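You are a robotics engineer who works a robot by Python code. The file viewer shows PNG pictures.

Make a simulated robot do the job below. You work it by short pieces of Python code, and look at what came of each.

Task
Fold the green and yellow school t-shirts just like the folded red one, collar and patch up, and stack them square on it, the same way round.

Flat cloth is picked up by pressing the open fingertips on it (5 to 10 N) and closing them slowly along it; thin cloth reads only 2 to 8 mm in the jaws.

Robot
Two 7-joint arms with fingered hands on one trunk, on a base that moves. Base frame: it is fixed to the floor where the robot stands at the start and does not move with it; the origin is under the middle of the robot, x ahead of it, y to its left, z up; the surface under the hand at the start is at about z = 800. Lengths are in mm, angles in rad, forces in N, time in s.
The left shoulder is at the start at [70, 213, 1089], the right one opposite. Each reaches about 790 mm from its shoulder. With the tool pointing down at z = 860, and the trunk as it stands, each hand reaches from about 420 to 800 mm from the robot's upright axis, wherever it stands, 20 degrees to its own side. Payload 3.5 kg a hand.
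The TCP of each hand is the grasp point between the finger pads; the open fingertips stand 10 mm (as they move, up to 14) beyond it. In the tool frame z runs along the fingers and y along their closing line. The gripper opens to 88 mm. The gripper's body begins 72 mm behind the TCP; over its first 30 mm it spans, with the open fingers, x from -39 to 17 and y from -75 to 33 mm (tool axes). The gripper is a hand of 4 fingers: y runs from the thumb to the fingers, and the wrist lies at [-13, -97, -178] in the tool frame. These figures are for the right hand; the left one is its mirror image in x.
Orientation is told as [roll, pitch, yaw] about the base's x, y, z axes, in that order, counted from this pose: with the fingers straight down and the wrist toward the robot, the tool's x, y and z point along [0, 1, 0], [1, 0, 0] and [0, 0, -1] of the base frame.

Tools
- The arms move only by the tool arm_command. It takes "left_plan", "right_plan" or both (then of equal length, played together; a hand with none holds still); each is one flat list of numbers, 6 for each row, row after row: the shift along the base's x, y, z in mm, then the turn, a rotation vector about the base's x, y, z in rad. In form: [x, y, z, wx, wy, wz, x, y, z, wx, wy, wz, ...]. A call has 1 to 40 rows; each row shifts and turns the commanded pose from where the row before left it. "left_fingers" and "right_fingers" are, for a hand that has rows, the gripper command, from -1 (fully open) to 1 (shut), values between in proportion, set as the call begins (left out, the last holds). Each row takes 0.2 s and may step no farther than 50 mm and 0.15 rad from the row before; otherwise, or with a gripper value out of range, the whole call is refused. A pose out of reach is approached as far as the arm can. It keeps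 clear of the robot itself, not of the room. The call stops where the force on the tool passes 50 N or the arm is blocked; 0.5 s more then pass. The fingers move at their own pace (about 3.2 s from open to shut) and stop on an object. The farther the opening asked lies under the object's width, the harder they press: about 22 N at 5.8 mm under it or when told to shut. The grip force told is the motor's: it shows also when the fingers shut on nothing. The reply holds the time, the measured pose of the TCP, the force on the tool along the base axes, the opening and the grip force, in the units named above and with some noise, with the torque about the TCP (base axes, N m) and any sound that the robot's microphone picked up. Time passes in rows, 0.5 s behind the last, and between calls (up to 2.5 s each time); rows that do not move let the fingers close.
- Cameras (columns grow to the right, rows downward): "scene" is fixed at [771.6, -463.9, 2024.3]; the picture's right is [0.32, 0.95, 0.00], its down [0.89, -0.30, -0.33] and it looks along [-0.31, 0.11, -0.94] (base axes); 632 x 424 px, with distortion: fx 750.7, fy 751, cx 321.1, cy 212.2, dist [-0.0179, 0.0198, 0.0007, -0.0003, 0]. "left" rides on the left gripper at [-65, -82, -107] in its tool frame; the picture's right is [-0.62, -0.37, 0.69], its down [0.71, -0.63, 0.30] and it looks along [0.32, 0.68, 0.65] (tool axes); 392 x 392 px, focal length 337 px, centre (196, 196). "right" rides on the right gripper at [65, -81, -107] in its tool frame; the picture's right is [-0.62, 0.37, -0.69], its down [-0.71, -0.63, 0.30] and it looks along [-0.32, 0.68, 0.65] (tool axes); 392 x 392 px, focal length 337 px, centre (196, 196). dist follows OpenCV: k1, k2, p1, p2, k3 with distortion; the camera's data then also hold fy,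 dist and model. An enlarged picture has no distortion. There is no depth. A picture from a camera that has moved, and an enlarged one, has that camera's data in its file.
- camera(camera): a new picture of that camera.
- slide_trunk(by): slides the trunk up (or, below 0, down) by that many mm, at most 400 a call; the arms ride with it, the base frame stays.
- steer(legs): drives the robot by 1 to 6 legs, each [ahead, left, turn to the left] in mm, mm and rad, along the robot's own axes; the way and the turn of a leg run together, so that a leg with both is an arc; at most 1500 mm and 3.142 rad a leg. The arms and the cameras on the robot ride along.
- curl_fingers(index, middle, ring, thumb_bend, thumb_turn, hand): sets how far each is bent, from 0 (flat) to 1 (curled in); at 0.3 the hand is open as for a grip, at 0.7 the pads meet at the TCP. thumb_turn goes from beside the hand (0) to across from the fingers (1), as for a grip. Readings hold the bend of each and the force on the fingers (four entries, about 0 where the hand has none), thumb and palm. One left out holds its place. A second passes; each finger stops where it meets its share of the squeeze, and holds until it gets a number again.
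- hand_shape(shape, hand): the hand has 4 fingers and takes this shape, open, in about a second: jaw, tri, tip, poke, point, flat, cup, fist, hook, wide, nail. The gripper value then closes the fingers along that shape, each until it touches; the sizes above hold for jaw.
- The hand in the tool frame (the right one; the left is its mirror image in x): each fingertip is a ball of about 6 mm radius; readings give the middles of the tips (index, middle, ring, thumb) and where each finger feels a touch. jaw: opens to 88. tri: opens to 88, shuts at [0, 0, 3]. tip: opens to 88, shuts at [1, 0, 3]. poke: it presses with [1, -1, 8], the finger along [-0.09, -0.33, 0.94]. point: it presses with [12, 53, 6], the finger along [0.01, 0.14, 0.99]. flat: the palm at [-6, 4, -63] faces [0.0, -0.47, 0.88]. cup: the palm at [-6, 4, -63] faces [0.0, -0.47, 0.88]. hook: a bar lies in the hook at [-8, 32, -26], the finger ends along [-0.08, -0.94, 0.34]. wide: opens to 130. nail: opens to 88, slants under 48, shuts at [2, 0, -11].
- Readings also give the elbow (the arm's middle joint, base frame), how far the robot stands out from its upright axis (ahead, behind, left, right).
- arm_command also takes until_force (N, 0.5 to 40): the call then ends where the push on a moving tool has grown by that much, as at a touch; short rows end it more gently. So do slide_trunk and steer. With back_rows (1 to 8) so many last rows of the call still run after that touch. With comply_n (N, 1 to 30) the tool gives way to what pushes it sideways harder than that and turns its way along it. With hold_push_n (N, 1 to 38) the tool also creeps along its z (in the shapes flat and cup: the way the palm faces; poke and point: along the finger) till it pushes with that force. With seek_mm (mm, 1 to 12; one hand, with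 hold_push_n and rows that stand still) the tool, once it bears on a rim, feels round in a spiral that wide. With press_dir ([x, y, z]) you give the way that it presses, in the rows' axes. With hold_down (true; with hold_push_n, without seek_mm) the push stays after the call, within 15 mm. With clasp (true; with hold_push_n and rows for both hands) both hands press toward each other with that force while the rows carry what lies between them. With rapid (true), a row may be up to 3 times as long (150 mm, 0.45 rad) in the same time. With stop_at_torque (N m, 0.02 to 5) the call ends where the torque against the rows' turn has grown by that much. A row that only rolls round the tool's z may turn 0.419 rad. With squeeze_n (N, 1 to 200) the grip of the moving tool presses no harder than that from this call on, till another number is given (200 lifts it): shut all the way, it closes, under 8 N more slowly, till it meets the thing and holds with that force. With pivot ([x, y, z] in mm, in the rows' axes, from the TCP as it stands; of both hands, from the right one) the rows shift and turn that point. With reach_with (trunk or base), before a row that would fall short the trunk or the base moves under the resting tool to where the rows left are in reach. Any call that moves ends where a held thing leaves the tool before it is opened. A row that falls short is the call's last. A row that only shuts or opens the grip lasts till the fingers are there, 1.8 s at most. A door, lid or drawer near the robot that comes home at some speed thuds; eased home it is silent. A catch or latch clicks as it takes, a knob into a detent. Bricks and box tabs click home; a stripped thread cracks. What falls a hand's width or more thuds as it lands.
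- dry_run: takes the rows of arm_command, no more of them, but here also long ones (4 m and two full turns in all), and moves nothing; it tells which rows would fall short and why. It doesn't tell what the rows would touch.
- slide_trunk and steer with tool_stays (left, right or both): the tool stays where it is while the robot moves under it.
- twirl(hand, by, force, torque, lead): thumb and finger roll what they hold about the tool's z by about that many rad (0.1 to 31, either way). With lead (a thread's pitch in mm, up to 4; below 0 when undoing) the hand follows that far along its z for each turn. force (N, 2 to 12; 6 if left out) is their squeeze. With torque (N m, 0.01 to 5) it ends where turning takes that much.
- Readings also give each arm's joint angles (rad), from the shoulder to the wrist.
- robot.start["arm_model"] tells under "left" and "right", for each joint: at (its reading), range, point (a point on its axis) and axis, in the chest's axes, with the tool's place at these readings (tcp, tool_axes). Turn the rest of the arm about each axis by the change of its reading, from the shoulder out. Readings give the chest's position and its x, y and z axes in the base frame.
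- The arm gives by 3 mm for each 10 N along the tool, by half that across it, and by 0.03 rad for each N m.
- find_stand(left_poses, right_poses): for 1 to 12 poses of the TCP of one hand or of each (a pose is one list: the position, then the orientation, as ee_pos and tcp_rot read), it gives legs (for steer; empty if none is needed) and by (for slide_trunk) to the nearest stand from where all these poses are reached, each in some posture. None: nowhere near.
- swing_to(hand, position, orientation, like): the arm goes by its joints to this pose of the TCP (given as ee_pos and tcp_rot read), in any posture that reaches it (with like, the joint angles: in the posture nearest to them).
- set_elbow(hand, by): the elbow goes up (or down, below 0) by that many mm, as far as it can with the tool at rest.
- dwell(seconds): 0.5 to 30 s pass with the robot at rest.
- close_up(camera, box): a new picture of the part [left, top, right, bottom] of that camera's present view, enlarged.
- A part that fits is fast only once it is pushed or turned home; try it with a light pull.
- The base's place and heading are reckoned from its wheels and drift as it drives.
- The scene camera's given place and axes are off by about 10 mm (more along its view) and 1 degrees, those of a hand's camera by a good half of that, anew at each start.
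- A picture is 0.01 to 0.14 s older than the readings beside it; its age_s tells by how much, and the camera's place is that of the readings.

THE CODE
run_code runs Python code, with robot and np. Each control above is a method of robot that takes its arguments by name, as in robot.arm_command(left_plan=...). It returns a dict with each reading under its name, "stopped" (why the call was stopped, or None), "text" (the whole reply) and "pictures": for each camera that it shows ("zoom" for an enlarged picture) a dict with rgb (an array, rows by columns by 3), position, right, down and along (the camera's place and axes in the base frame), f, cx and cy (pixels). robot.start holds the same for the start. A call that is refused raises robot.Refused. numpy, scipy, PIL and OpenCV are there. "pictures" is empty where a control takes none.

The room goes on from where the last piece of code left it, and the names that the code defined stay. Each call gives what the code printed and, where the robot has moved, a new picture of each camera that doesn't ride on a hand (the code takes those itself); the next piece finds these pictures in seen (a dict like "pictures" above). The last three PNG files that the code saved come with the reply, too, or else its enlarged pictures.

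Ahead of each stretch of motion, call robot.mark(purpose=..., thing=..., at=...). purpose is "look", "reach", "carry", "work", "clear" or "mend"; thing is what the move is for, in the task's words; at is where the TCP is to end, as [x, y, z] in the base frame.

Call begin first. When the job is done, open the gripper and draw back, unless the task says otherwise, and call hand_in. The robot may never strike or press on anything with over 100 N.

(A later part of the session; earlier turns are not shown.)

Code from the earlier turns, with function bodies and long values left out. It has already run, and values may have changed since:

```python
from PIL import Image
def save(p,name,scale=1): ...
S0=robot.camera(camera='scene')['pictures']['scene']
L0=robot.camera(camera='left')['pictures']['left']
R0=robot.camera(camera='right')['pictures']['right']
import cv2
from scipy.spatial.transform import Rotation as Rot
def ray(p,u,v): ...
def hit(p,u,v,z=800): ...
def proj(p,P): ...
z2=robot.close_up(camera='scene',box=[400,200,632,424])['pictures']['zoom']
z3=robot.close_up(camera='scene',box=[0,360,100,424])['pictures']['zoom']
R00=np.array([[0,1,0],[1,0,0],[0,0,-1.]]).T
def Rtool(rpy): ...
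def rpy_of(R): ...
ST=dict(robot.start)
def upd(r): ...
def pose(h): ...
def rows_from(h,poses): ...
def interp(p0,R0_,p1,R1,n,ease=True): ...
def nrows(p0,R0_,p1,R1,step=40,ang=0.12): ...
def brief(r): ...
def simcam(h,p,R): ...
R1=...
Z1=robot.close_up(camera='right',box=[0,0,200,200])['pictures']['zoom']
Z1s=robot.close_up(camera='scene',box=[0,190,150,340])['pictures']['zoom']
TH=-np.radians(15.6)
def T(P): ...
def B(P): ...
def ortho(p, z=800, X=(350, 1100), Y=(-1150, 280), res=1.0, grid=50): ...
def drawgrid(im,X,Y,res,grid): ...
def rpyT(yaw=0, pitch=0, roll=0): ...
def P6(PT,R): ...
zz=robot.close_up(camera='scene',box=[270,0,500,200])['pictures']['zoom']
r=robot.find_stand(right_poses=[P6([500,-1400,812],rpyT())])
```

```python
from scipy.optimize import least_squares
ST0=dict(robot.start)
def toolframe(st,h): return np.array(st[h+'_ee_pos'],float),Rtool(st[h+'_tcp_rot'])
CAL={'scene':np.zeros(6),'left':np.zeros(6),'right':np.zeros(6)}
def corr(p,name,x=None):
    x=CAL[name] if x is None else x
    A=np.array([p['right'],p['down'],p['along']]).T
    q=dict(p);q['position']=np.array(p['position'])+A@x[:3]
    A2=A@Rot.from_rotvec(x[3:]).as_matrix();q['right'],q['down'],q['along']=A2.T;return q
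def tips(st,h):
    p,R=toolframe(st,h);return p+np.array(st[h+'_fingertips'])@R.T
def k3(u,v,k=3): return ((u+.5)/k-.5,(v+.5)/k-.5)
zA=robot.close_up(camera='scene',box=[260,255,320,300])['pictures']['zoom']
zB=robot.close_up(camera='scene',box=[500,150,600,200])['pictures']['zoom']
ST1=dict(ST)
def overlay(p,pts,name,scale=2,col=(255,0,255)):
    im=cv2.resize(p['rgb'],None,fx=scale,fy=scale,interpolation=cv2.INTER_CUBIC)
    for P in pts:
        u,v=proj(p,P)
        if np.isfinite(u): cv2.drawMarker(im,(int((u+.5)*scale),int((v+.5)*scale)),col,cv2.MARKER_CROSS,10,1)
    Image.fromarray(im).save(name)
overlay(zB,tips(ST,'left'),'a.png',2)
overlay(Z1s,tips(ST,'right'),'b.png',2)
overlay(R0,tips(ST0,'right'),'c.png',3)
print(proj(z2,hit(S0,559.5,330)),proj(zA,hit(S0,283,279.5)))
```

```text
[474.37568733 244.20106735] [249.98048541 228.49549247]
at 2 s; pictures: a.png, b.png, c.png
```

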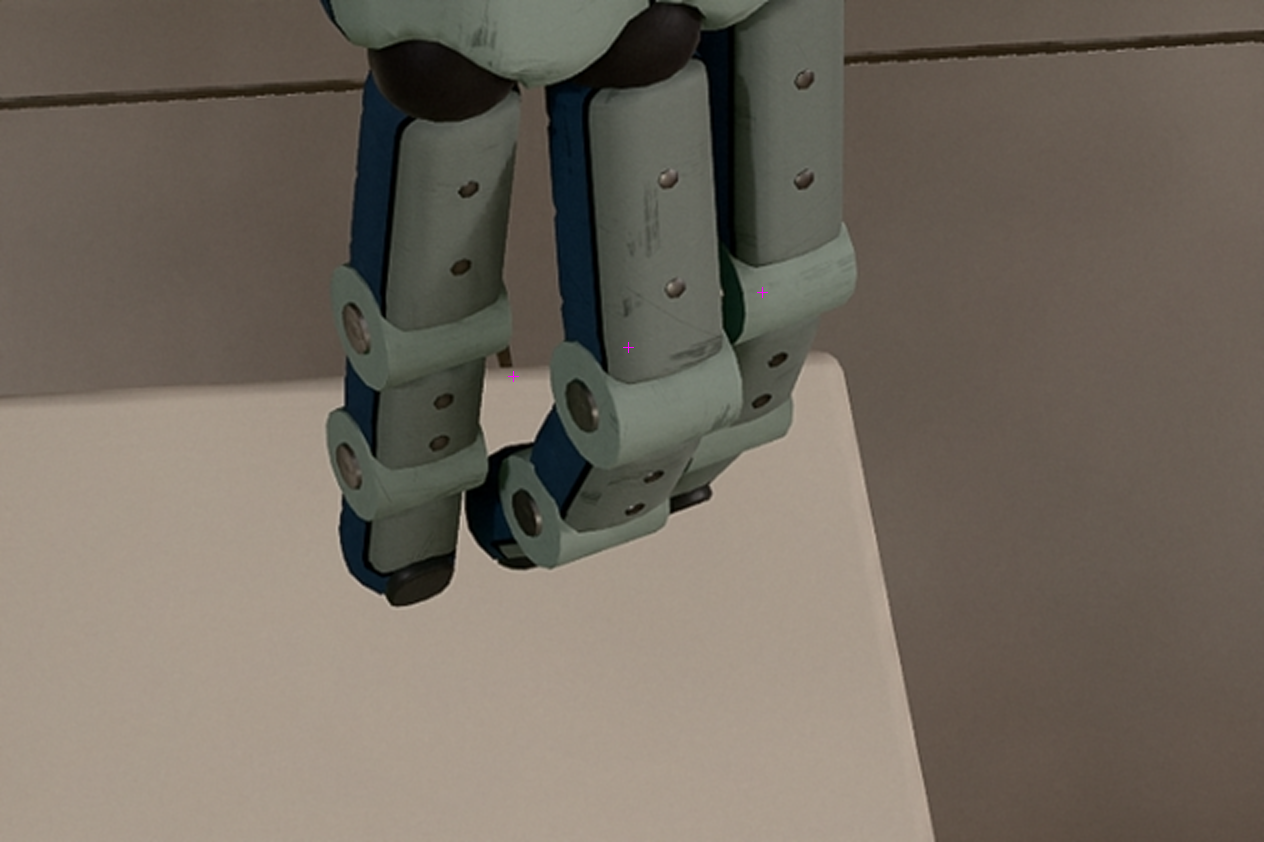

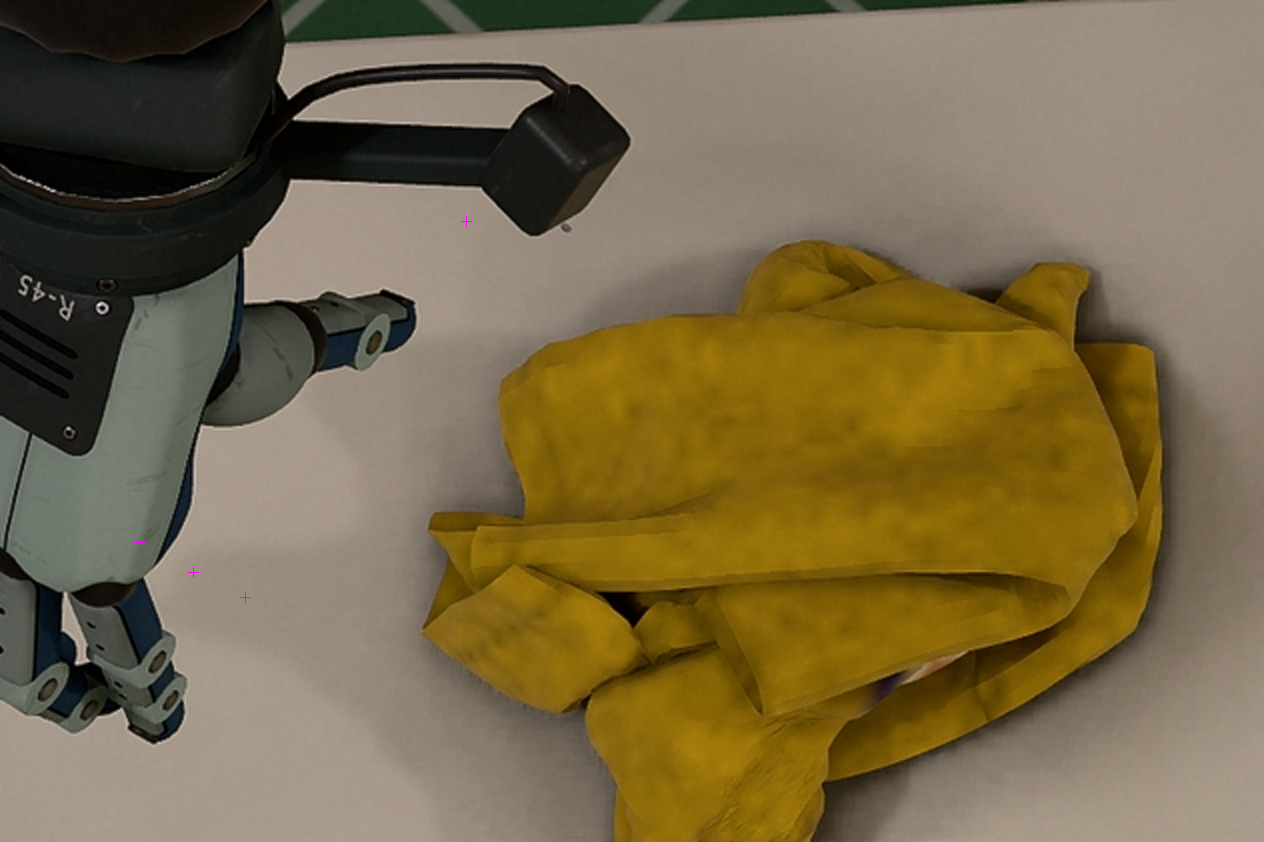

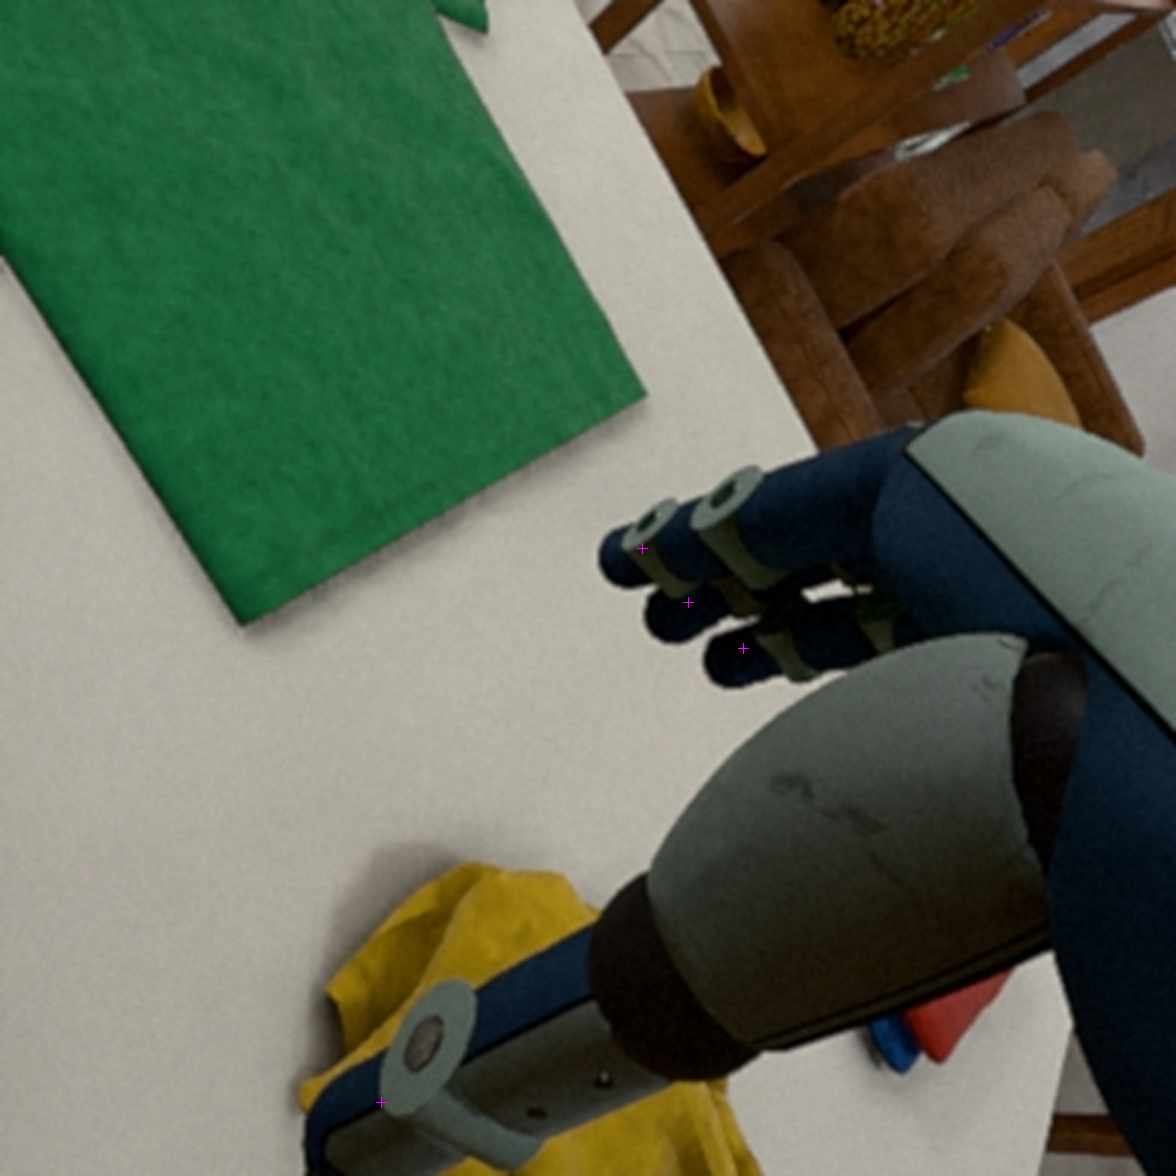

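```python
KNOWN=[] # (cam, pic, uv, P, sigma_mm)
tl,tr=tips(ST1,'left'),tips(ST1,'right')
KNOWN+=[('scene',zB,k3(398,548,2),tl[0],3),('scene',zB,k3(522,505,2),tl[1],3),('scene',Z1s,k3(157,712,2),tr[0],3),('scene',Z1s,k3(390,318,2),tr[3],3)]
t0r,t0l=tips(ST0,'right'),tips(ST0,'left')
for i,uv in enumerate([(628,558),(675,612),(735,657)]): KNOWN.append(('right',R0,k3(*uv),t0r[i],1))
for i,uv in enumerate([(523,558),(475,618),(413,662)]): KNOWN.append(('left',L0,k3(*uv),t0l[i],1))
KNOWN.append(('scene',S0,(234.5,185),t0r[1]+[4,0,0],5))
# shared points: name, height above table (None = free), observations
SH=[('neckN',4,[('scene',z2,(474.5,244.5)),('left',L0,k3(798,678))]),
    ('neckF',4,[('scene',z2,(496.5,370)),('left',L0,k3(741,517))]),
    ('hemN',4,[('scene',S0,(282.3,279)),('right',R0,k3(244,626))]),
    ('slF1',4,[('left',L0,k3(943,109)),('right',R0,k3(488,33))]),
    ('redc',None,[('scene',z3,(92,396)),('right',R0,k3(940,1058)),('right',Z1,k3(552,712,2))]),
    ('bluec',None,[('scene',z3,(140,358)),('right',R0,k3(903,1069)),('right',Z1,k3(515,754,2))]),
    ('yel1',None,[('scene',Z1s,k3(424,632,2)),('right',R1,k3(115,662,2))]),
    ('yel2',None,[('scene',Z1s,k3(430,515,2)),('right',R1,k3(102,735,2))]),
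    ('yel3',None,[('scene',Z1s,k3(1155,348,2)),('right',R0,k3(328,990))])]
ZT=[800,8]
def perp(p,uv,P):
    d=ray(p,*uv);d/=np.linalg.norm(d);e=P-p['position'];e=e-d*(e@d);return np.array([e@p['right'],e@p['down']])
def BA(verbose=True):
    global ZTAB
    x0=np.r_[np.zeros(18),ZT[0],np.concatenate([hit(o[0][1],*o[0][2],810) for _,_,o in SH])]
    def f(x):
        C=dict(scene=x[:6],left=x[6:12],right=x[12:18]);r=[]
        r+=list(C['scene']/[7,7,14,.013,.013,.013])+list(C['left']/[4,4,4,.008,.008,.008])+list(C['right']/[4,4,4,.008,.008,.008])+[(x[18]-ZT[0])/ZT[1]]
        for c,p,uv,P,s in KNOWN: r+=list(perp(corr(p,c,C[c]),uv,P)/s)
        for i,(n,hh,obs) in enumerate(SH):
            P=x[19+3*i:22+3*i]
            if hh is not None: r.append((P[2]-x[18]-hh)/2)
            for c,p,uv in obs: r+=list(perp(corr(p,c,C[c]),uv,P)/2.5)
        return np.array(r)
    s=least_squares(f,x0,loss='soft_l1');x=s.x
    CAL.update(scene=x[:6],left=x[6:12],right=x[12:18]);ZTAB=x[18]
    if verbose:
        print({k:v.round(4) for k,v in CAL.items()},ZTAB)
        for i,(n,_,_) in enumerate(SH): print(n,T(x[19+3*i:22+3*i]).round(1))
        print(s.fun[19:].round(1))
BA()
def HT(p,c,u,v,z=None): return T(hit(corr(p,c),u,v,ZTAB+3 if z is None else z))
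for nm,uv in dict(corner=(567.5,172),e1=(0,201),e2=(284,184.5),side=(614,423),pitN=(436.5,270),slN1=(427,249),slN2=(475,215.5)).items(): print(nm,HT(S0,'scene',*uv).round())
for nm,uv in dict(corner=(575,287),slF2=(783,167),pitF=(945,172)).items(): print(nm,HT(L0,'left',*k3(*uv)).round())
for nm,uv in dict(hemF=(647,396),e=(575,0),e2=(817,447),r=(1050,1176)).items(): print(nm,HT(R0,'right',*k3(*uv)).round())
kw=dict(z=ZTAB+3,X=(350,1080),Y=(-900,280),grid=0)
ims=[ortho(corr(S0,'scene'),**kw),ortho(corr(L0,'left'),**kw),ortho(corr(R0,'right'),**kw),ortho(corr(R1,'right'),**kw)]
W=[(i.sum(2)>0)[...,None]*w for i,w in zip(ims,(3,1,1,1))]
m=(sum(i*w for i,w in zip(map(np.float32,ims),W))/np.maximum(sum(W),1)).astype(np.uint8)
Image.fromarray(drawgrid(m,kw['X'],kw['Y'],1,50)).save('a.png')
```

```text
{'scene': array([ 2.83990e+00, -1.02540e+00,  1.15214e+01,  1.99000e-02,
        1.11000e-02,  8.70000e-03]), 'left': array([ 2.1085e+00, -1.3417e+00,  3.4539e+00,  1.0000e-04, -7.0000e-04,
       -1.7000e-03]), 'right': array([ 2.1753e+00, -2.8156e+00, -3.1770e-01, -5.8000e-03, -7.0000e-04,
        7.3000e-03])} 802.1612182647467
neckN [645.9 176.5 806. ]
neckF [752.8 175.9 806.2]
hemN [ 531.7 -269.4  806.1]
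slF1 [905.3 -23.9 806.4]
redc [ 737.  -682.2  840.4]
bluec [ 726.5 -679.5  821.2]
yel1 [ 551.6 -610.8  813.4]
yel2 [ 516.2 -610.8  811.8]
yel3 [ 477.6 -398.4  809.7]
[ 0.  -0.1 -0.3  0.4  0.2 -0.2 -0.3  0.4  0.4  0.   0.3 -0.2 -0.4 -0.1
 -1.1  0.3  0.4 -0.7  0.7  0.2  3.1 -0.  -0.1  0.1 -0.2 -0.  -0.2  0.
 -0.   0.  -0.   0.1 -0.   0.2 -0.   0.1  0.1  0.1 -0.2  0.2  0.   0.4
  0.2 -0.1 -0.   0.4  0.  -0.3 -0.1 -0.2 -0.   0.3 -0.2 -0.4 -0.2 -0.
 -0.2 -0.  -0.  -0.  -0.  -0.  -0.1 -0.  -0.  -0.1]
corner [369. 240. 805.]
e1 [ 362. -749.  805.]
e2 [ 362. -259.  805.]
side [797. 236. 805.]
pitN [532. -12. 805.]
slN1 [495. -24. 805.]
slN2 [440.  66. 805.]
corner [1033.  241.  805.]
slF2 [967.  66. 805.]
pitF [866.  -8. 805.]
hemF [ 863. -271.  805.]
e [1037.    3.  805.]
e2 [1038. -371.  805.]
r [ 826. -869.  805.]
at 2 s; pictures: a.png
```

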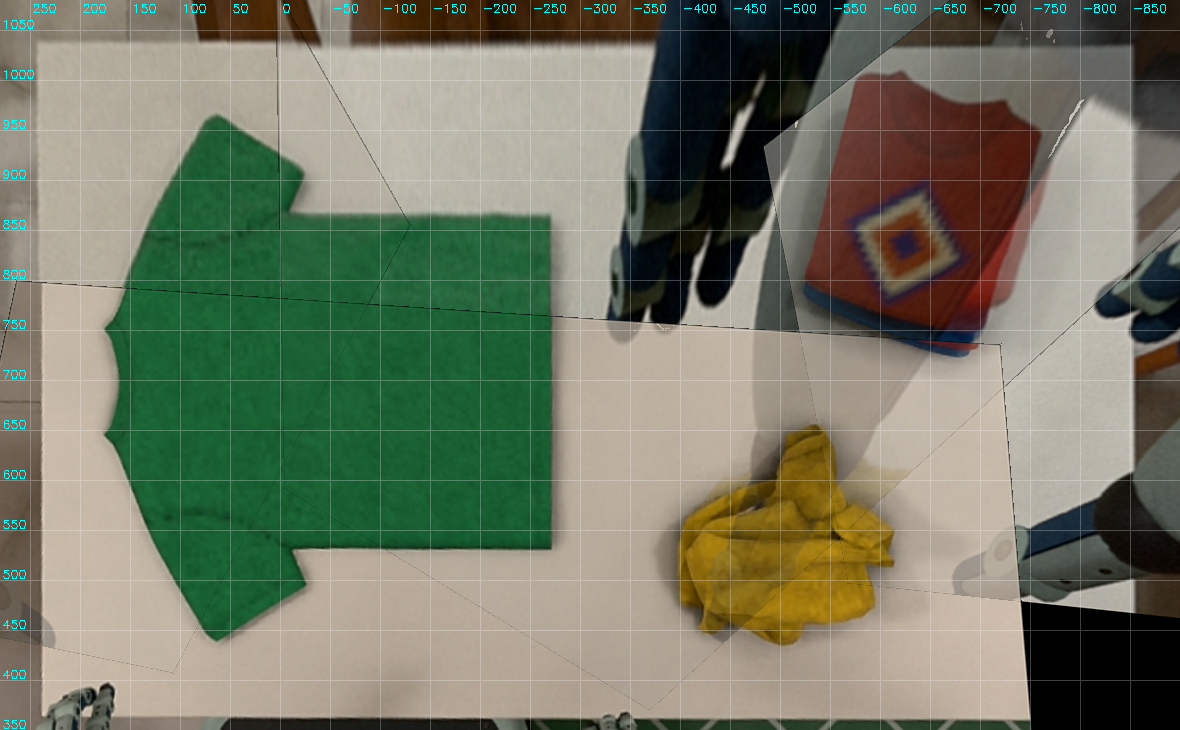

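```python
AM=robot.start['arm_model']
def fk(h,q):
    m=AM[h];R=np.eye(3);t=np.zeros(3);pts=[];axs=[]
    for i in range(7):
        a=np.array(m['axis'][i]);a=a/np.linalg.norm(a);p=np.array(m['point'][i])
        pts.append(R@p+t);axs.append(R@a)
        K=np.array([[0,-a[2],a[1]],[a[2],0,-a[0]],[-a[1],a[0],0]]);th=q[i]-m['at'][i]
        Ri=np.eye(3)+np.sin(th)*K+(1-np.cos(th))*K@K
        t=R@(p-Ri@p)+t;R=R@Ri
    return R@np.array(m['tcp'])+t,R@np.array(m['tool_axes']).T,np.array(pts),np.array(axs)
def chest(st=None):
    st=st or ST
    return np.array(st['chest position']),np.array(st['chest axes']).T
cp,cR=chest()
p,R,pts,_=fk('right',ST['right_joint angles']);print(cp+cR@p,ST['right_ee_pos'],rpy_of(cR@R),cp+cR@pts[3])
def ik(h,p,R,q0,it=80,marg=0.03):
    rg=np.array(AM[h]['range']);lo,hi=rg[:,0]+marg,rg[:,1]-marg;q=np.clip(np.array(q0,float),lo,hi)
    for k in range(it):
        pp,RR,pts,axs=fk(h,q)
        e=np.r_[(p-pp)/200,Rot.from_matrix(R@RR.T).as_rotvec()]
        if np.linalg.norm(e)<2e-3: break
        J=np.r_[np.cross(axs,pp-pts).T/200,axs.T];free=np.ones(7)
        for _ in range(3):
            Jf=J*free;dq=Jf.T@np.linalg.solve(Jf@Jf.T+3e-3*np.eye(6),e)
            bad=((q<=lo+1e-9)&(dq<0))|((q>=hi-1e-9)&(dq>0))
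            if not bad.any(): break
            free[bad]=0
        s=np.abs(dq).max();q=np.clip(q+dq*min(1,0.25/max(s,1e-9)),lo,hi)
    return q,np.linalg.norm(e)*200,pts
def reach(h,PT,R,stand,q0=None):
    # stand: X',Y',heading relative to the table,chest z
    Rc=Rot.from_euler('z',TH+stand[2]).as_matrix();c=B([stand[0],stand[1],stand[3]])
    return ik(h,Rc.T@(B(PT)-c),Rc.T@R,ST[h+'_joint angles'] if q0 is None else q0)
for cz in (1089,1190,1270):
  for dy in (-50,60,160,300):
    s=''
    q=ST['left_joint angles']
    for dx in range(800,140,-40):
        q,e,pts=reach('left',[dx,dy,815],rpyT(),(0,0,0,cz),q)
        s+=' %3d'%dx if e<2 else '   .'
    print(cz,'%4d'%dy,s)
for nm,uv in dict(NL=(60,408),NR=(552,712),FR=(700,345),FL=(320,10),c1=(432,60),c2=(640,243)).items(): print(nm,HT(Z1,'right',*k3(*uv,2),z=838).round(),HT(Z1,'right',*k3(*uv,2),z=825).round())
```

```text
[ 417.45385784 -699.8169338  1091.3100232 ] [419.7, -701.3, 1089.0] [ 0.00312439  0.10039362 -0.84826155] [ 205.89131142 -412.95286344 1263.23698517]
1089  -50    .   .   .   .   .   .   .   .   .   .   .   .   .   .   .   .   .
1089   60    .   . 720 680 640 600 560 520 480 440 400 360   .   .   .   .   .
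1089  160    .   . 720 680 640 600 560 520 480 440 400   .   .   .   .   .   .
1089  300    .   . 720   .   .   .   .   .   .   .   .   .   .   .   .   .   .
1190  -50    .   .   .   .   .   .   .   .   .   .   .   .   .   .   .   .   .
1190   60    .   .   . 680 640 600 560 520 480 440 400 360 320   .   .   .   .
1190  160    .   . 720   .   .   .   .   .   .   .   .   .   .   .   .   .   .
1190  300    .   .   . 680 640 600 560 520 480 440 400 360 320 280   .   .   .
1270  -50    .   .   .   .   .   .   .   .   .   .   .   .   .   .   .   .   .
1270   60    .   .   .   .   .   .   .   .   .   .   . 360 320 280 240 200 160
1270  160    .   .   . 680   .   .   .   .   .   .   .   .   .   .   .   .   .
1270  300    .   .   . 680 640 600 560 520 480 440 400 360 320 280 240 200 160
NL [ 783. -521.  838.] [ 790. -523.  825.]
NR [ 737. -684.  838.] [ 743. -691.  825.]
FR [ 914. -738.  838.] [ 927. -748.  825.]
FL [ 967. -570.  838.] [ 981. -573.  825.]
c1 [ 975. -611.  838.] [ 989. -616.  825.]
c2 [ 947. -706.  838.] [ 961. -714.  825.]
at 2 s; pictures: none, as the robot has not moved
```

```python
rng=np.random.default_rng(0)
def seeds(h):
    s=1 if h=='left' else -1
    return [np.array(x) for x in ([2.2,0.3,1.2*s,1.4,1.2*s,-0.5,0],[1.5,0.5,1.0*s,1.2,0.8*s,-0.6,0],[0.8,0.3,0.3*s,1.2,0.0,-0.8,0],[0.2,0.6,0.3*s,1.8,0,-1.0,0],[0.8,1.2,1.0*s,1.8,1.0*s,-1.0,0])]
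def ikm(h,p,R,q0=None):
    best=None
    for s in ([q0] if q0 is not None else [])+seeds(h):
        r=ik(h,p,R,s,it=50)
        if best is None or r[1]<best[1]: best=r
        if r[1]<1: break
    return best
def reach(h,PT,R,stand,q0=None):
    Rc=Rot.from_euler('z',TH+stand[2]).as_matrix();c=B([stand[0],stand[1],stand[3]])
    return ikm(h,Rc.T@(B(PT)-c),Rc.T@R,q0)
print(AM['left']['axis'])
for cz in (1089,1190,1270):
  for dy in (-50,60,160,300):
    s='';q=None
    for dx in range(760,140,-40):
        q,e,pts=reach('left',[dx,dy,815],rpyT(),(0,0,0,cz),q)
        s+=' %3d'%dx if e<2 else '   .'
    print(cz,'%4d'%dy,s)
for dx in (220,300,400,550,680):
    q,e,pts=reach('left',[dx,160,815],rpyT(),(0,0,0,1190));print(dx,q.round(2),round(e,1),pts[3].round())
```

```text
[[0.0, -1.0, 0.0013], [-0.8861, 0.0006, 0.4634], [-0.4601, 0.1179, -0.88], [0.8469, 0.3558, -0.3952], [0.4229, -0.0002, 0.9062], [-0.0025, -1.0, 0.001], [-0.609, 0.0023, 0.7931]]
1089  -50    .   .   . 640 600 560 520 480 440 400 360   .   .   .   .   .
1089   60    . 720 680 640 600 560 520 480 440 400 360   .   .   .   .   .
1089  160    . 720 680 640 600 560 520 480 440 400   .   .   .   .   .   .
1089  300    . 720 680 640 600 560 520 480 440 400   .   .   .   .   .   .
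1190  -50    .   .   . 640 600 560 520 480 440 400 360   .   .   .   .   .
1190   60    .   . 680 640 600 560 520 480 440 400 360 320   .   .   .   .
1190  160    . 720 680 640 600 560 520 480 440 400 360 320   .   .   .   .
1190  300    .   . 680 640 600 560 520 480 440 400 360 320 280   .   .   .
1270  -50    .   .   .   . 600 560 520 480 440 400 360 320   .   .   .   .
1270   60    .   .   . 640 600 560 520 480 440 400 360 320   .   .   .   .
1270  160    .   . 680 640 600 560 520 480 440 400 360 320 280 240 200 160
1270  300    .   . 680 640 600 560 520 480 440 400 360 320 280 240 200 160
220 [ 0.12  0.78  2.05  2.48  1.44  1.8  -0.48] 32.9 [ 108.  403. -225.]
300 [ 1.64 -0.37  0.32  2.48  1.44  1.09  1.55] 2.3 [341.  99.  -7.]
400 [ 1.67  0.57  0.8   2.21  0.84  0.97 -0.13] 0.1 [327. 357.   7.]
550 [ 1.7   0.47  0.8   1.66  0.58  0.53 -0.47] 0.0 [341. 329.  15.]
680 [ 1.55  0.18  0.77  0.86  0.49  0.04 -0.62] 0.2 [361. 247. -27.]
at 2 s; pictures: none, as the robot has not moved
```

```python
from scipy.interpolate import PchipInterpolator
from scipy.spatial.transform import Slerp
DR=np.zeros(3) # true minus told, table frame (x,y,z)
def PT(h): return T(ST[h+'_ee_pos'])+DR
def told(P): return B(np.array(P,float)-DR)
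def cmd(gap): return float(np.clip(1-2*gap/88,-1,1))
def curve(h,wps):
    p,R=pose(h);P=[p]+[told(w[0]) for w in wps];Rs=[R]
    for w in wps: Rs.append(Rs[-1] if len(w)<2 or w[1] is None else w[1])
    return np.array(P),Rot.from_matrix(np.array(Rs))
def plan(left=None,right=None,step=40,ang=0.11,n=None,ease=True):
    C={h:curve(h,w) for h,w in(('left',left),('right',right)) if w is not None}
    K=len(next(iter(C.values()))[0])
    d=np.max([np.maximum(np.linalg.norm(np.diff(P,axis=0),axis=1)/step,(Rs[1:]*Rs[:-1].inv()).magnitude()/ang) for P,Rs in C.values()],0)+1e-3
    s=np.r_[0,np.cumsum(d)];N=n or max(1,int(np.ceil(s[-1]*(1.15 if ease else 1))))
    while True:
        u=np.arange(1,N+1)/N
        if ease: u=0.65*u+0.35*(3*u*u-2*u**3)
        u=np.clip(u*s[-1],0,s[-1]);out={};ok=True
        for h,(P,Rs) in C.items():
            pp=PchipInterpolator(s,P)(u);RR=Slerp(s,Rs)(u).as_matrix()
            rows=rows_from(h,list(zip(pp,RR)));a=np.array(rows).reshape(-1,6)
            if np.linalg.norm(a[:,:3],axis=1).max()>49 or np.linalg.norm(a[:,3:],axis=1).max()>0.147: ok=False
            out[h+'_plan']=rows
        if ok: return out
        N+=1
def briefT(r=None):
    r=r or ST
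    b=r['robot x, y, heading']
    print('t',r.get('t'),'stopped',r.get('stopped'),'base',T([b[0],b[1],0])[:2].round(),round(b[2]-TH,3),'chest z',r['chest position'][2])
    for h in('left','right'):
        R=Rot.from_euler('z',-TH).as_matrix()@Rtool(r[h+'_tcp_rot'])
        print(' ',h,(T(r[h+'_ee_pos'])+DR).round(1),'rpy',rpy_of(R).round(2),'F',T(r[h+'_wrist_force']).round(1),'gap',r[h+'_finger_gap'],'g',r[h+'_grasp_force'],'ff',r[h+'_finger forces'],'q',np.round(r[h+'_joint angles'],2))
def dry(pl):
    d=robot.dry_run(**pl);ok='every row is in reach' in d['text'] and 'fall short' not in d['text']
    if not ok: print(d['text'])
    return ok
def go(pl,check=True,**kw):
    if check and not dry(pl): raise RuntimeError('not in reach')
    N=len(next(iter(pl.values())))//6
    for i in range(0,N,40):
        r=upd(robot.arm_command(**{k:v[6*i:6*i+240] for k,v in pl.items()},**kw))
        if r['stopped']: break
    briefT(r);return r
def leg_to(X,Y,head):
    b=ST['robot x, y, heading'];d=told([X,Y,0])[:2]-np.array(b[:2]);th=TH+head-b[2]
    a=-(b[2]+th/2);k=np.sinc(th/2/np.pi)
    return [float((np.cos(a)*d[0]-np.sin(a)*d[1])/k),float((np.sin(a)*d[0]+np.cos(a)*d[1])/k),float(th)]
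def mark(purpose,thing,P): robot.mark(purpose=purpose,thing=thing,at=[float(x) for x in told(P)])
mark('reach','green t-shirt, near sleeve and hem corner',[552,-250,860])
lg=leg_to(75,-95,0);print(lg)
r=upd(robot.steer(legs=[lg]));briefT(r)
pl=plan(left=[([462,58,870],rpyT())],right=[([553,-246,870],rpyT())])
print(dry(pl))
```

```text
[58.835887309177465, -104.44388592116447, -0.2742713633111154]
t 4.4 stopped None base [ 76. -97.] 0.005 chest z 1090.8
  left [ 541.8 -165.8 1123.4] rpy [ 0.01  0.   -0.  ] F [ 0.3  0.4 -0.5] gap 87.6 g 0.0 ff [0.0, 0.0, 0.0, 0.1, 0.0, 0.1] q [ 2.69 -0.14  1.23  1.46  1.22 -0.49  0.02]
  right [ 500.7 -796.  1087.7] rpy [-0.    0.11 -0.84] F [ 0.2  0.1 -0.2] gap 87.6 g 0.0 ff [0.0, 0.1, 0.0, 0.0, 0.0, 0.1] q [ 2.56  0.67 -1.16  0.75 -0.76 -0.86  0.45]
left hand would fall short: row 16, 17, 18 (row 16: joint 4 at its end (1 is at the shoulder); short by 9.0 mm and 0.0 rad; the last pose is in reach with the trunk moved by 50.0 mm; with reach_with the robot looks for a place from which the rows are in reach)
left fingertips at the last pose, as now bent (base frame): [[503.0, -82.0, 869.0], [507.0, -69.0, 868.0], [511.0, -55.0, 871.0], [409.0, -51.0, 869.0]]
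right fingertips at the last pose, as now bent (base frame): [[512.0, -390.0, 870.0], [509.0, -403.0, 869.0], [505.0, -417.0, 872.0], [415.0, -368.0, 871.0]]
False
at 4 s; pictures: scene
```

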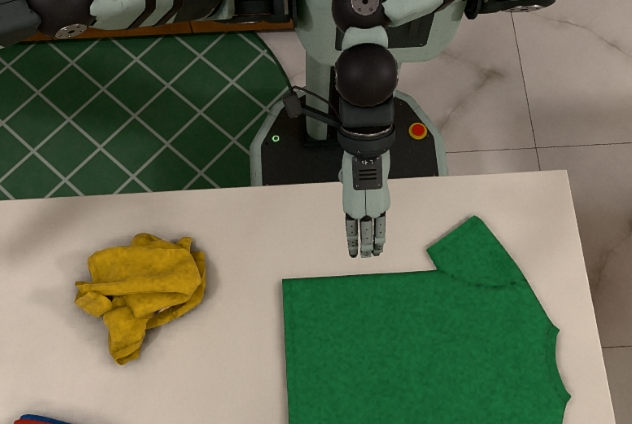

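```python
r=upd(robot.slide_trunk(by=80));briefT(r)
pl=plan(left=[([466,60,845],rpyT())],right=[([555,-246,845],rpyT())])
r=go(pl,left_fingers=cmd(36),right_fingers=cmd(36))
print(r['left_fingertips'],r['right_fingertips'])
def cams(*names):
    return [robot.camera(camera=n)['pictures'][n] for n in names]
def zoomT(P,w=150,cam='scene',base=None):
    base=base or (S0 if cam=='scene' else robot.camera(camera=cam)['pictures'][cam])
    u,v=proj(corr(base,cam),B(P) if cam=='scene' else told(P));H,W_=base['rgb'].shape[:2]
    hw=w/2;hh=hw*H/W_;u=np.clip(u,hw,W_-hw);v=np.clip(v,hh,H-hh)
    return robot.close_up(camera=cam,box=[int(u-hw),int(v-hh),int(u+hw),int(v+hh)])['pictures']['zoom']
def marked(p,cam,pts,scale=1.5,col=(255,0,255)):
    q=corr(p,cam);im=cv2.resize(p['rgb'],None,fx=scale,fy=scale,interpolation=cv2.INTER_CUBIC)
    for P in pts:
        u,v=proj(q,B(P) if cam=='scene' else told(P))
        if np.isfinite(u): cv2.drawMarker(im,(int((u+.5)*scale),int((v+.5)*scale)),col,cv2.MARKER_CROSS,10,1)
    return im
def tipsT(h): return T(tips(ST,h))+DR
def hcat(ims,name):
    H=max(i.shape[0] for i in ims);Image.fromarray(np.hstack([np.pad(i,((0,H-i.shape[0]),(0,4),(0,0))) for i in ims])).save(name)
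Lc,Rc=cams('left','right')
zl=zoomT(PT('left'),110);zr=zoomT(PT('right'),110)
hcat([marked(zl,'scene',tipsT('left'),1.2),marked(zr,'scene',tipsT('right'),1.2)],'a.png')
hcat([marked(Lc,'left',list(tipsT('left'))+[[440,66,805],[645.9,176.5,806]],2),marked(Rc,'right',list(tipsT('right'))+[[531.7,-269.4,806],[863,-271,805]],2)],'b.png')
```

```text
t 6.0 stopped None base [ 75. -96.] 0.005 chest z 1170.3
  left [ 538.3 -160.6 1203.7] rpy [ 0. -0.  0.] F [ 0.1  0.5 -0.2] gap 87.6 g 0.0 ff [0.0, 0.1, 0.0, 0.0, 0.0, 0.0] q [ 2.68 -0.14  1.23  1.45  1.22 -0.49  0.02]
  right [ 497.3 -790.3 1170.7] rpy [-0.    0.1  -0.84] F [0.  0.  0.2] gap 87.6 g 0.1 ff [0.0, 0.1, 0.0, 0.0, 0.0, 0.0] q [ 2.55  0.68 -1.16  0.74 -0.77 -0.85  0.47]
t 10.9 stopped None base [ 75. -96.] 0.005 chest z 1170.0
  left [465.8  59.9 845.4] rpy [-0.  0. -0.] F [-0.1 -0.  -0.2] gap 35.9 g 0.1 ff [0.1, 0.1, 0.0, 0.1, 0.1, 0.1] q [1.96 0.27 0.69 2.41 1.02 0.86 0.42]
  right [ 554.9 -248.7  844.2] rpy [ 0.    0.01 -0.  ] F [0.1 0.1 0.1] gap 36.1 g 0.0 ff [0.0, 0.0, 0.1, 0.1, 0.1, 0.0] q [ 2.2  -0.14  0.05  2.13  0.05  0.59  0.19]
[[-4.5, 23.7, 3.4], [9.4, 23.7, 2.9], [22.5, 23.9, -0.3], [-0.2, -25.5, 2.5]] [[4.7, 24.5, 2.2], [-9.0, 24.2, 3.3], [-23.4, 25.3, -0.5], [0.1, -25.1, 1.8]]
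at 11 s; pictures: scene, a.png, b.png
```

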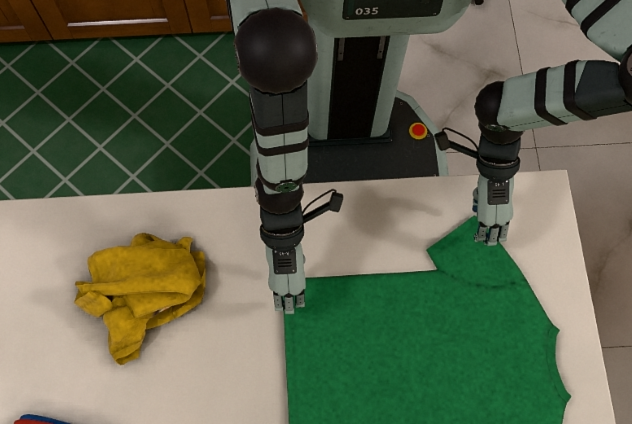

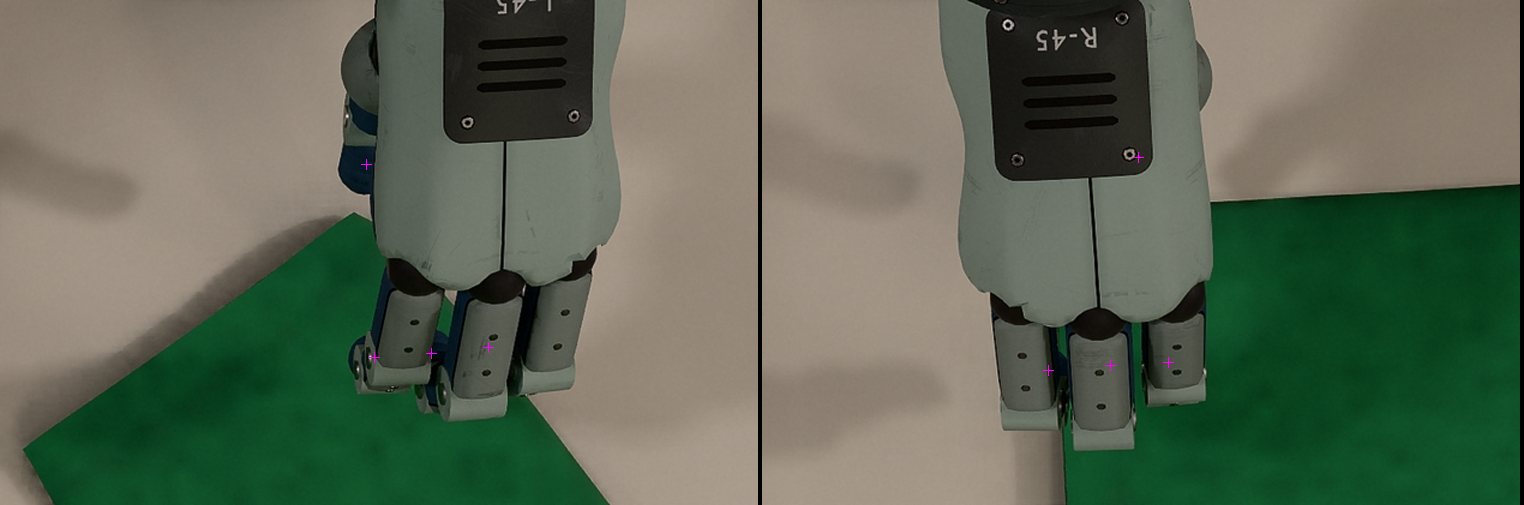

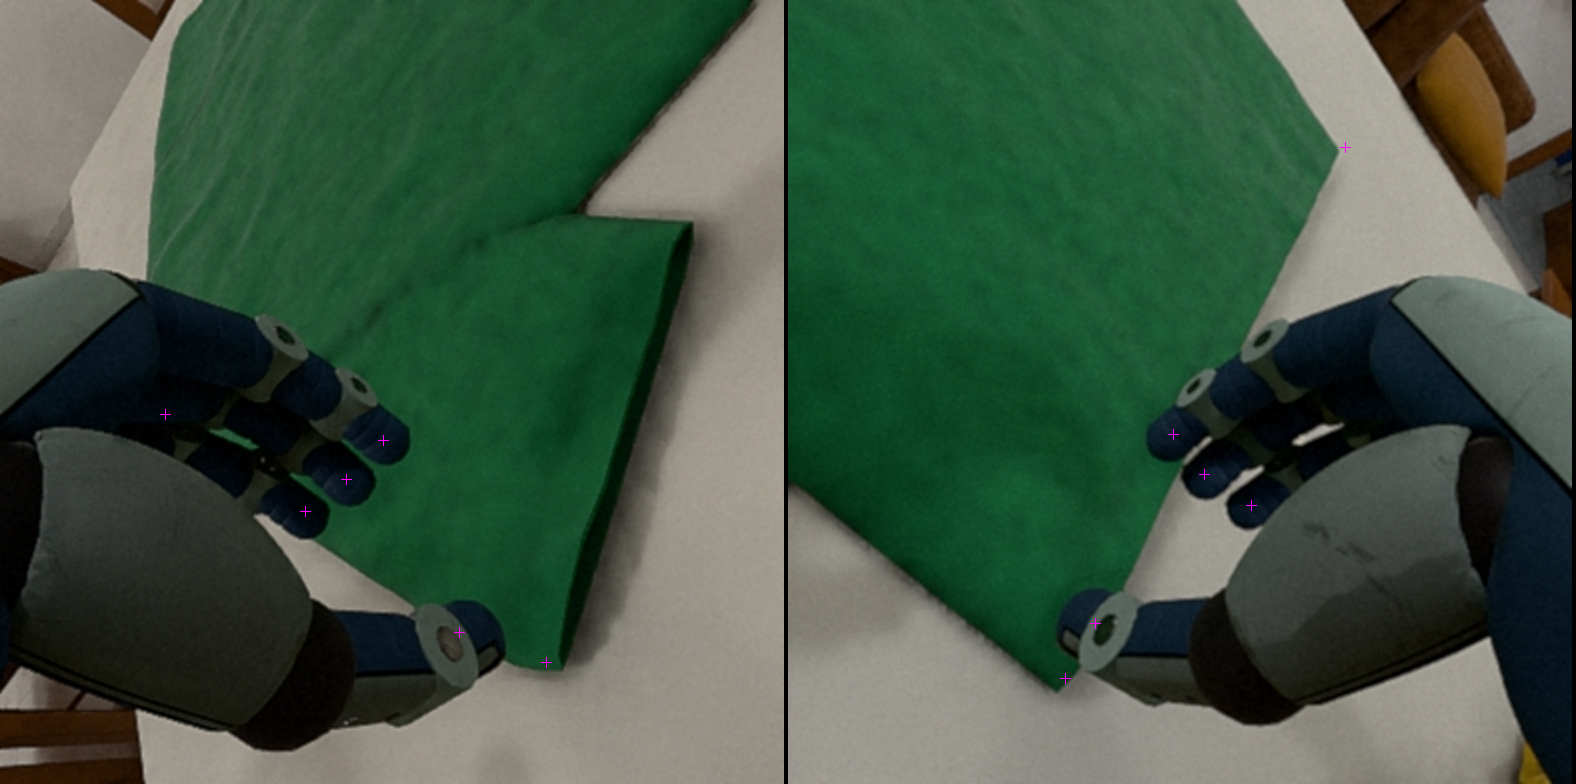

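```python
mark('reach','green t-shirt, near sleeve and hem corner',[554,-243,812])
r=go(plan(left=[([463,60,821],rpyT())],right=[([553,-243,821],rpyT())],step=15),check=False)
def still(n,hs=('left','right')): return {h+'_plan':[0.]*(6*n) for h in hs}
r=go(still(8),check=False,hold_push_n=7);print(r['text'])
def look2(extra=[]):
    Lc,Rc=cams('left','right')
    hcat([marked(Lc,'left',extra,2),marked(Rc,'right',extra,2)],'b.png');return Lc,Rc
Lc,Rc=look2()
```

```text
t 11.8 stopped None base [ 75. -96.] 0.005 chest z 1170.0
  left [462.6  61.  820.4] rpy [-0.  0. -0.] F [ 0.1  0.2 -0.1] gap 35.9 g 0.0 ff [0.1, 0.1, 0.0, 0.0, 0.0, 0.0] q [1.87 0.27 0.66 2.37 1.   0.94 0.39]
  right [ 552.1 -242.9  820.9] rpy [ 0.  0. -0.] F [-0.2 -0.2  0.1] gap 36.1 g 0.2 ff [0.0, 0.0, 0.0, 0.0, 0.1, 0.0] q [ 2.11 -0.17  0.06  2.1   0.09  0.65  0.23]
t 13.9 stopped None base [ 75. -96.] 0.005 chest z 1170.4
  left [463.6  60.3 811.5] rpy [-0.01 -0.01 -0.01] F [-0.   0.1 10.2] gap 35.4 g 0.0 ff [0.1, 0.0, 0.1, 0.0, 0.0, 0.0] q [1.84 0.27 0.65 2.34 0.98 0.97 0.36]
  right [ 553.  -243.   811.2] rpy [ 0.   -0.01 -0.  ] F [0.1 0.4 7. ] gap 36.3 g 0.1 ff [0.1, 0.0, 0.0, 0.0, 0.0, 0.0] q [ 2.07 -0.17  0.05  2.07  0.09  0.67  0.23]
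t: 13.9
left_ee_pos: [462.7, -66.6, 811.5]
left_tcp_rot: [-0.007, -0.011, -0.278]
left_wrist_force: [0.0, 0.1, 10.2]
left_mean force: [0.21, 0.0, 3.67]
left_ft_torque: [-0.07, -0.18, 0.0]
left_finger_gap: 35.4
left_grasp_force: 0.0
left_shape: jaw
left_bend: [0.54, 0.54, 0.54, 0.54, 1.0]
left_finger forces: [0.1, 0.0, 0.1, 0.0, 0.0, 0.0]
left_fingertips: [[-4.3, 23.2, 2.6], [8.6, 23.6, 2.2], [22.5, 23.9, -0.3], [-0.2, -25.5, 2.5]]
left_joint angles: [1.838, 0.272, 0.649, 2.335, 0.977, 0.969, 0.361]
left_elbow: [460.1, 61.1, 1223.1]
right_ee_pos: [467.3, -382.8, 811.2]
right_tcp_rot: [0.002, -0.01, -0.274]
right_wrist_force: [0.2, 0.4, 7.0]
right_mean force: [-0.05, 0.11, 3.83]
right_ft_torque: [-0.07, -0.16, 0.02]
right_finger_gap: 36.3
right_grasp_force: 0.1
right_shape: jaw
right_bend: [0.54, 0.54, 0.53, 0.53, 1.0]
right_finger forces: [0.1, 0.0, 0.0, 0.0, 0.0, 0.0]
right_fingertips: [[5.5, 23.3, 3.4], [-8.7, 22.3, 2.6], [-23.4, 25.3, -0.5], [0.1, -25.1, 1.8]]
right_joint angles: [2.07, -0.169, 0.052, 2.073, 0.094, 0.67, 0.23]
right_elbow: [330.0, -356.9, 1283.0]
left joints allow a turn about the tool's z of: [0.0, 0.0]
right joints allow a turn about the tool's z of: [3.665, -3.665]
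trunk travel left (down, up): [-733.0, 107.0]
robot x, y, heading: [46.6, -113.0, -0.267]
stands out: [530.0, 260.0, 360.0, 260.0]
chest position: [63.0, -102.4, 1170.4]
chest axes: [[0.9644, -0.2643, -0.0125], [0.2642, 0.9644, -0.0114], [0.0151, 0.0077, 0.9999]]
at 14 s; pictures: scene, b.png
```

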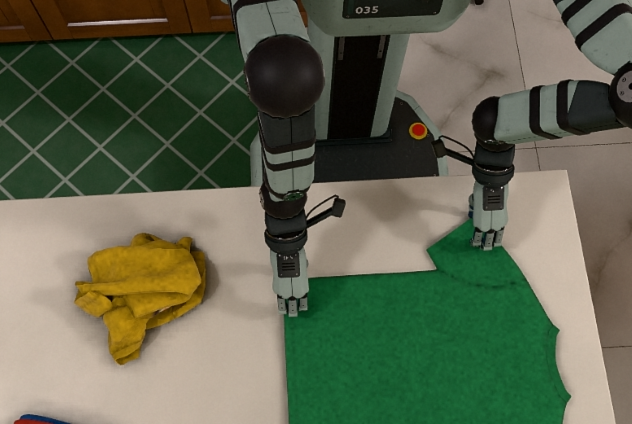

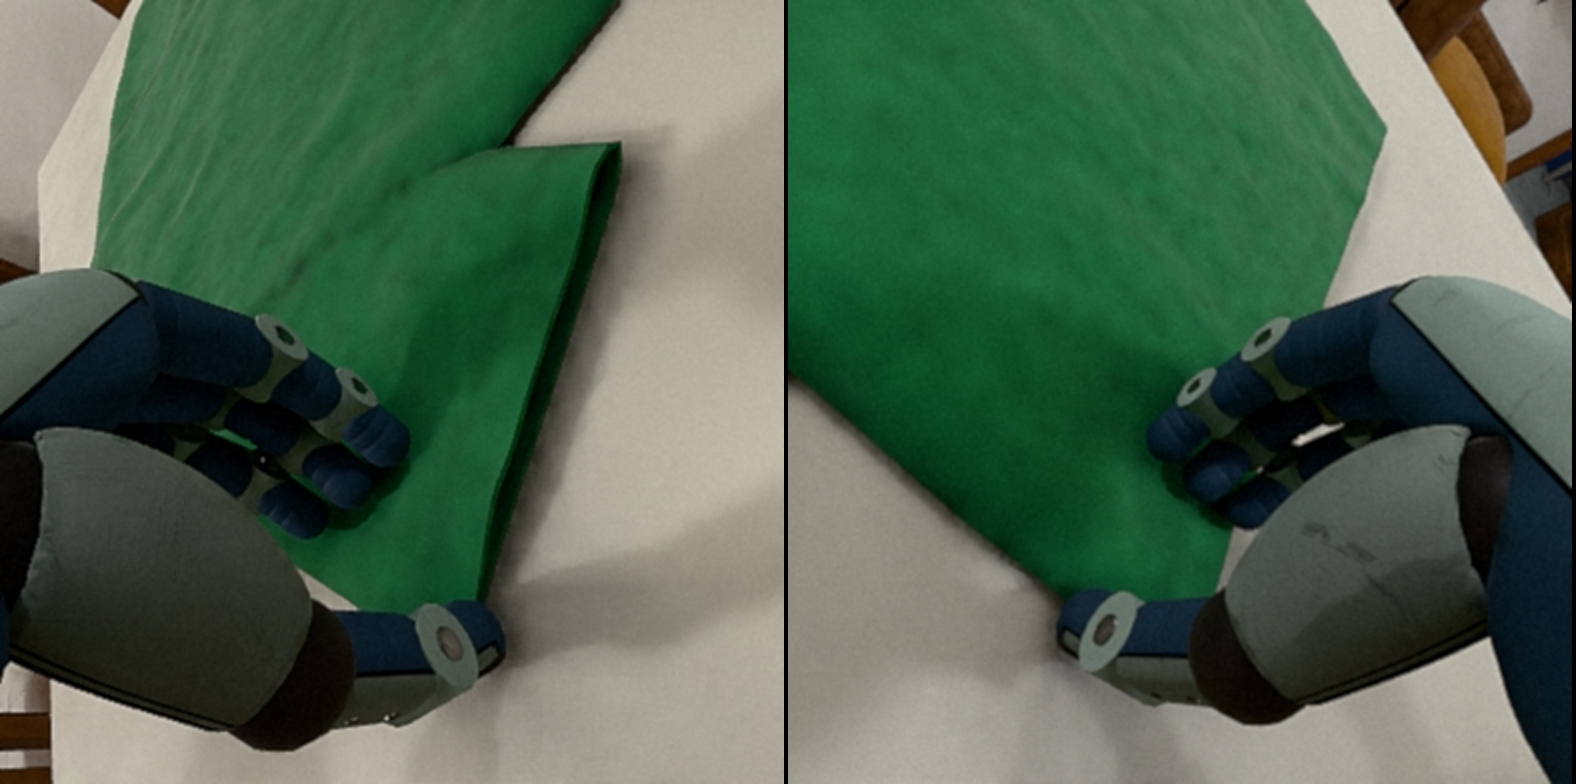

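```python
def shift_rows(dT,n,pad=0):
    d=B(np.array(dT,float))/n
    return [float(x) for x in (list(d)+[0,0,0])*n+[0]*(6*pad)]
r=go(dict(left_plan=shift_rows([13,0,0],7,3),right_plan=shift_rows([13,0,0],7,3)),check=False,hold_push_n=7,left_fingers=1,right_fingers=1)
print(r['left_fingertips'],r['right_fingertips'])
Lc,Rc=look2()
zl=zoomT(PT('left'),140);zr=zoomT(PT('right'),140)
hcat([zl['rgb'],zr['rgb']],'a.png')
```

```text
t 16.4 stopped None base [ 75. -96.] 0.005 chest z 1170.3
  left [475.6  59.9 811.8] rpy [-0.   -0.   -0.01] F [-0.6 -0.4  5.9] gap 0.0 g 21.9 ff [0.0, 0.0, 0.0, 0.0, 0.0, 0.1] q [1.86 0.31 0.65 2.3  0.9  0.93 0.25]
  right [ 565.5 -243.7  812.2] rpy [-0. -0. -0.] F [-0.1 -0.8  7.1] gap 0.0 g 22.4 ff [0.0, 0.0, 0.0, 0.1, 0.0, 0.1] q [ 2.07 -0.16  0.04  2.03  0.08  0.62  0.21]
[[-6.2, 3.7, 4.5], [7.6, 2.2, 3.4], [22.9, -0.9, 0.2], [0.2, -8.0, 4.2]] [[4.8, 1.5, 3.9], [-6.9, 3.2, 4.2], [-22.8, -1.3, 1.3], [0.6, -8.2, 3.6]]
at 16 s; pictures: scene, b.png, a.png
```

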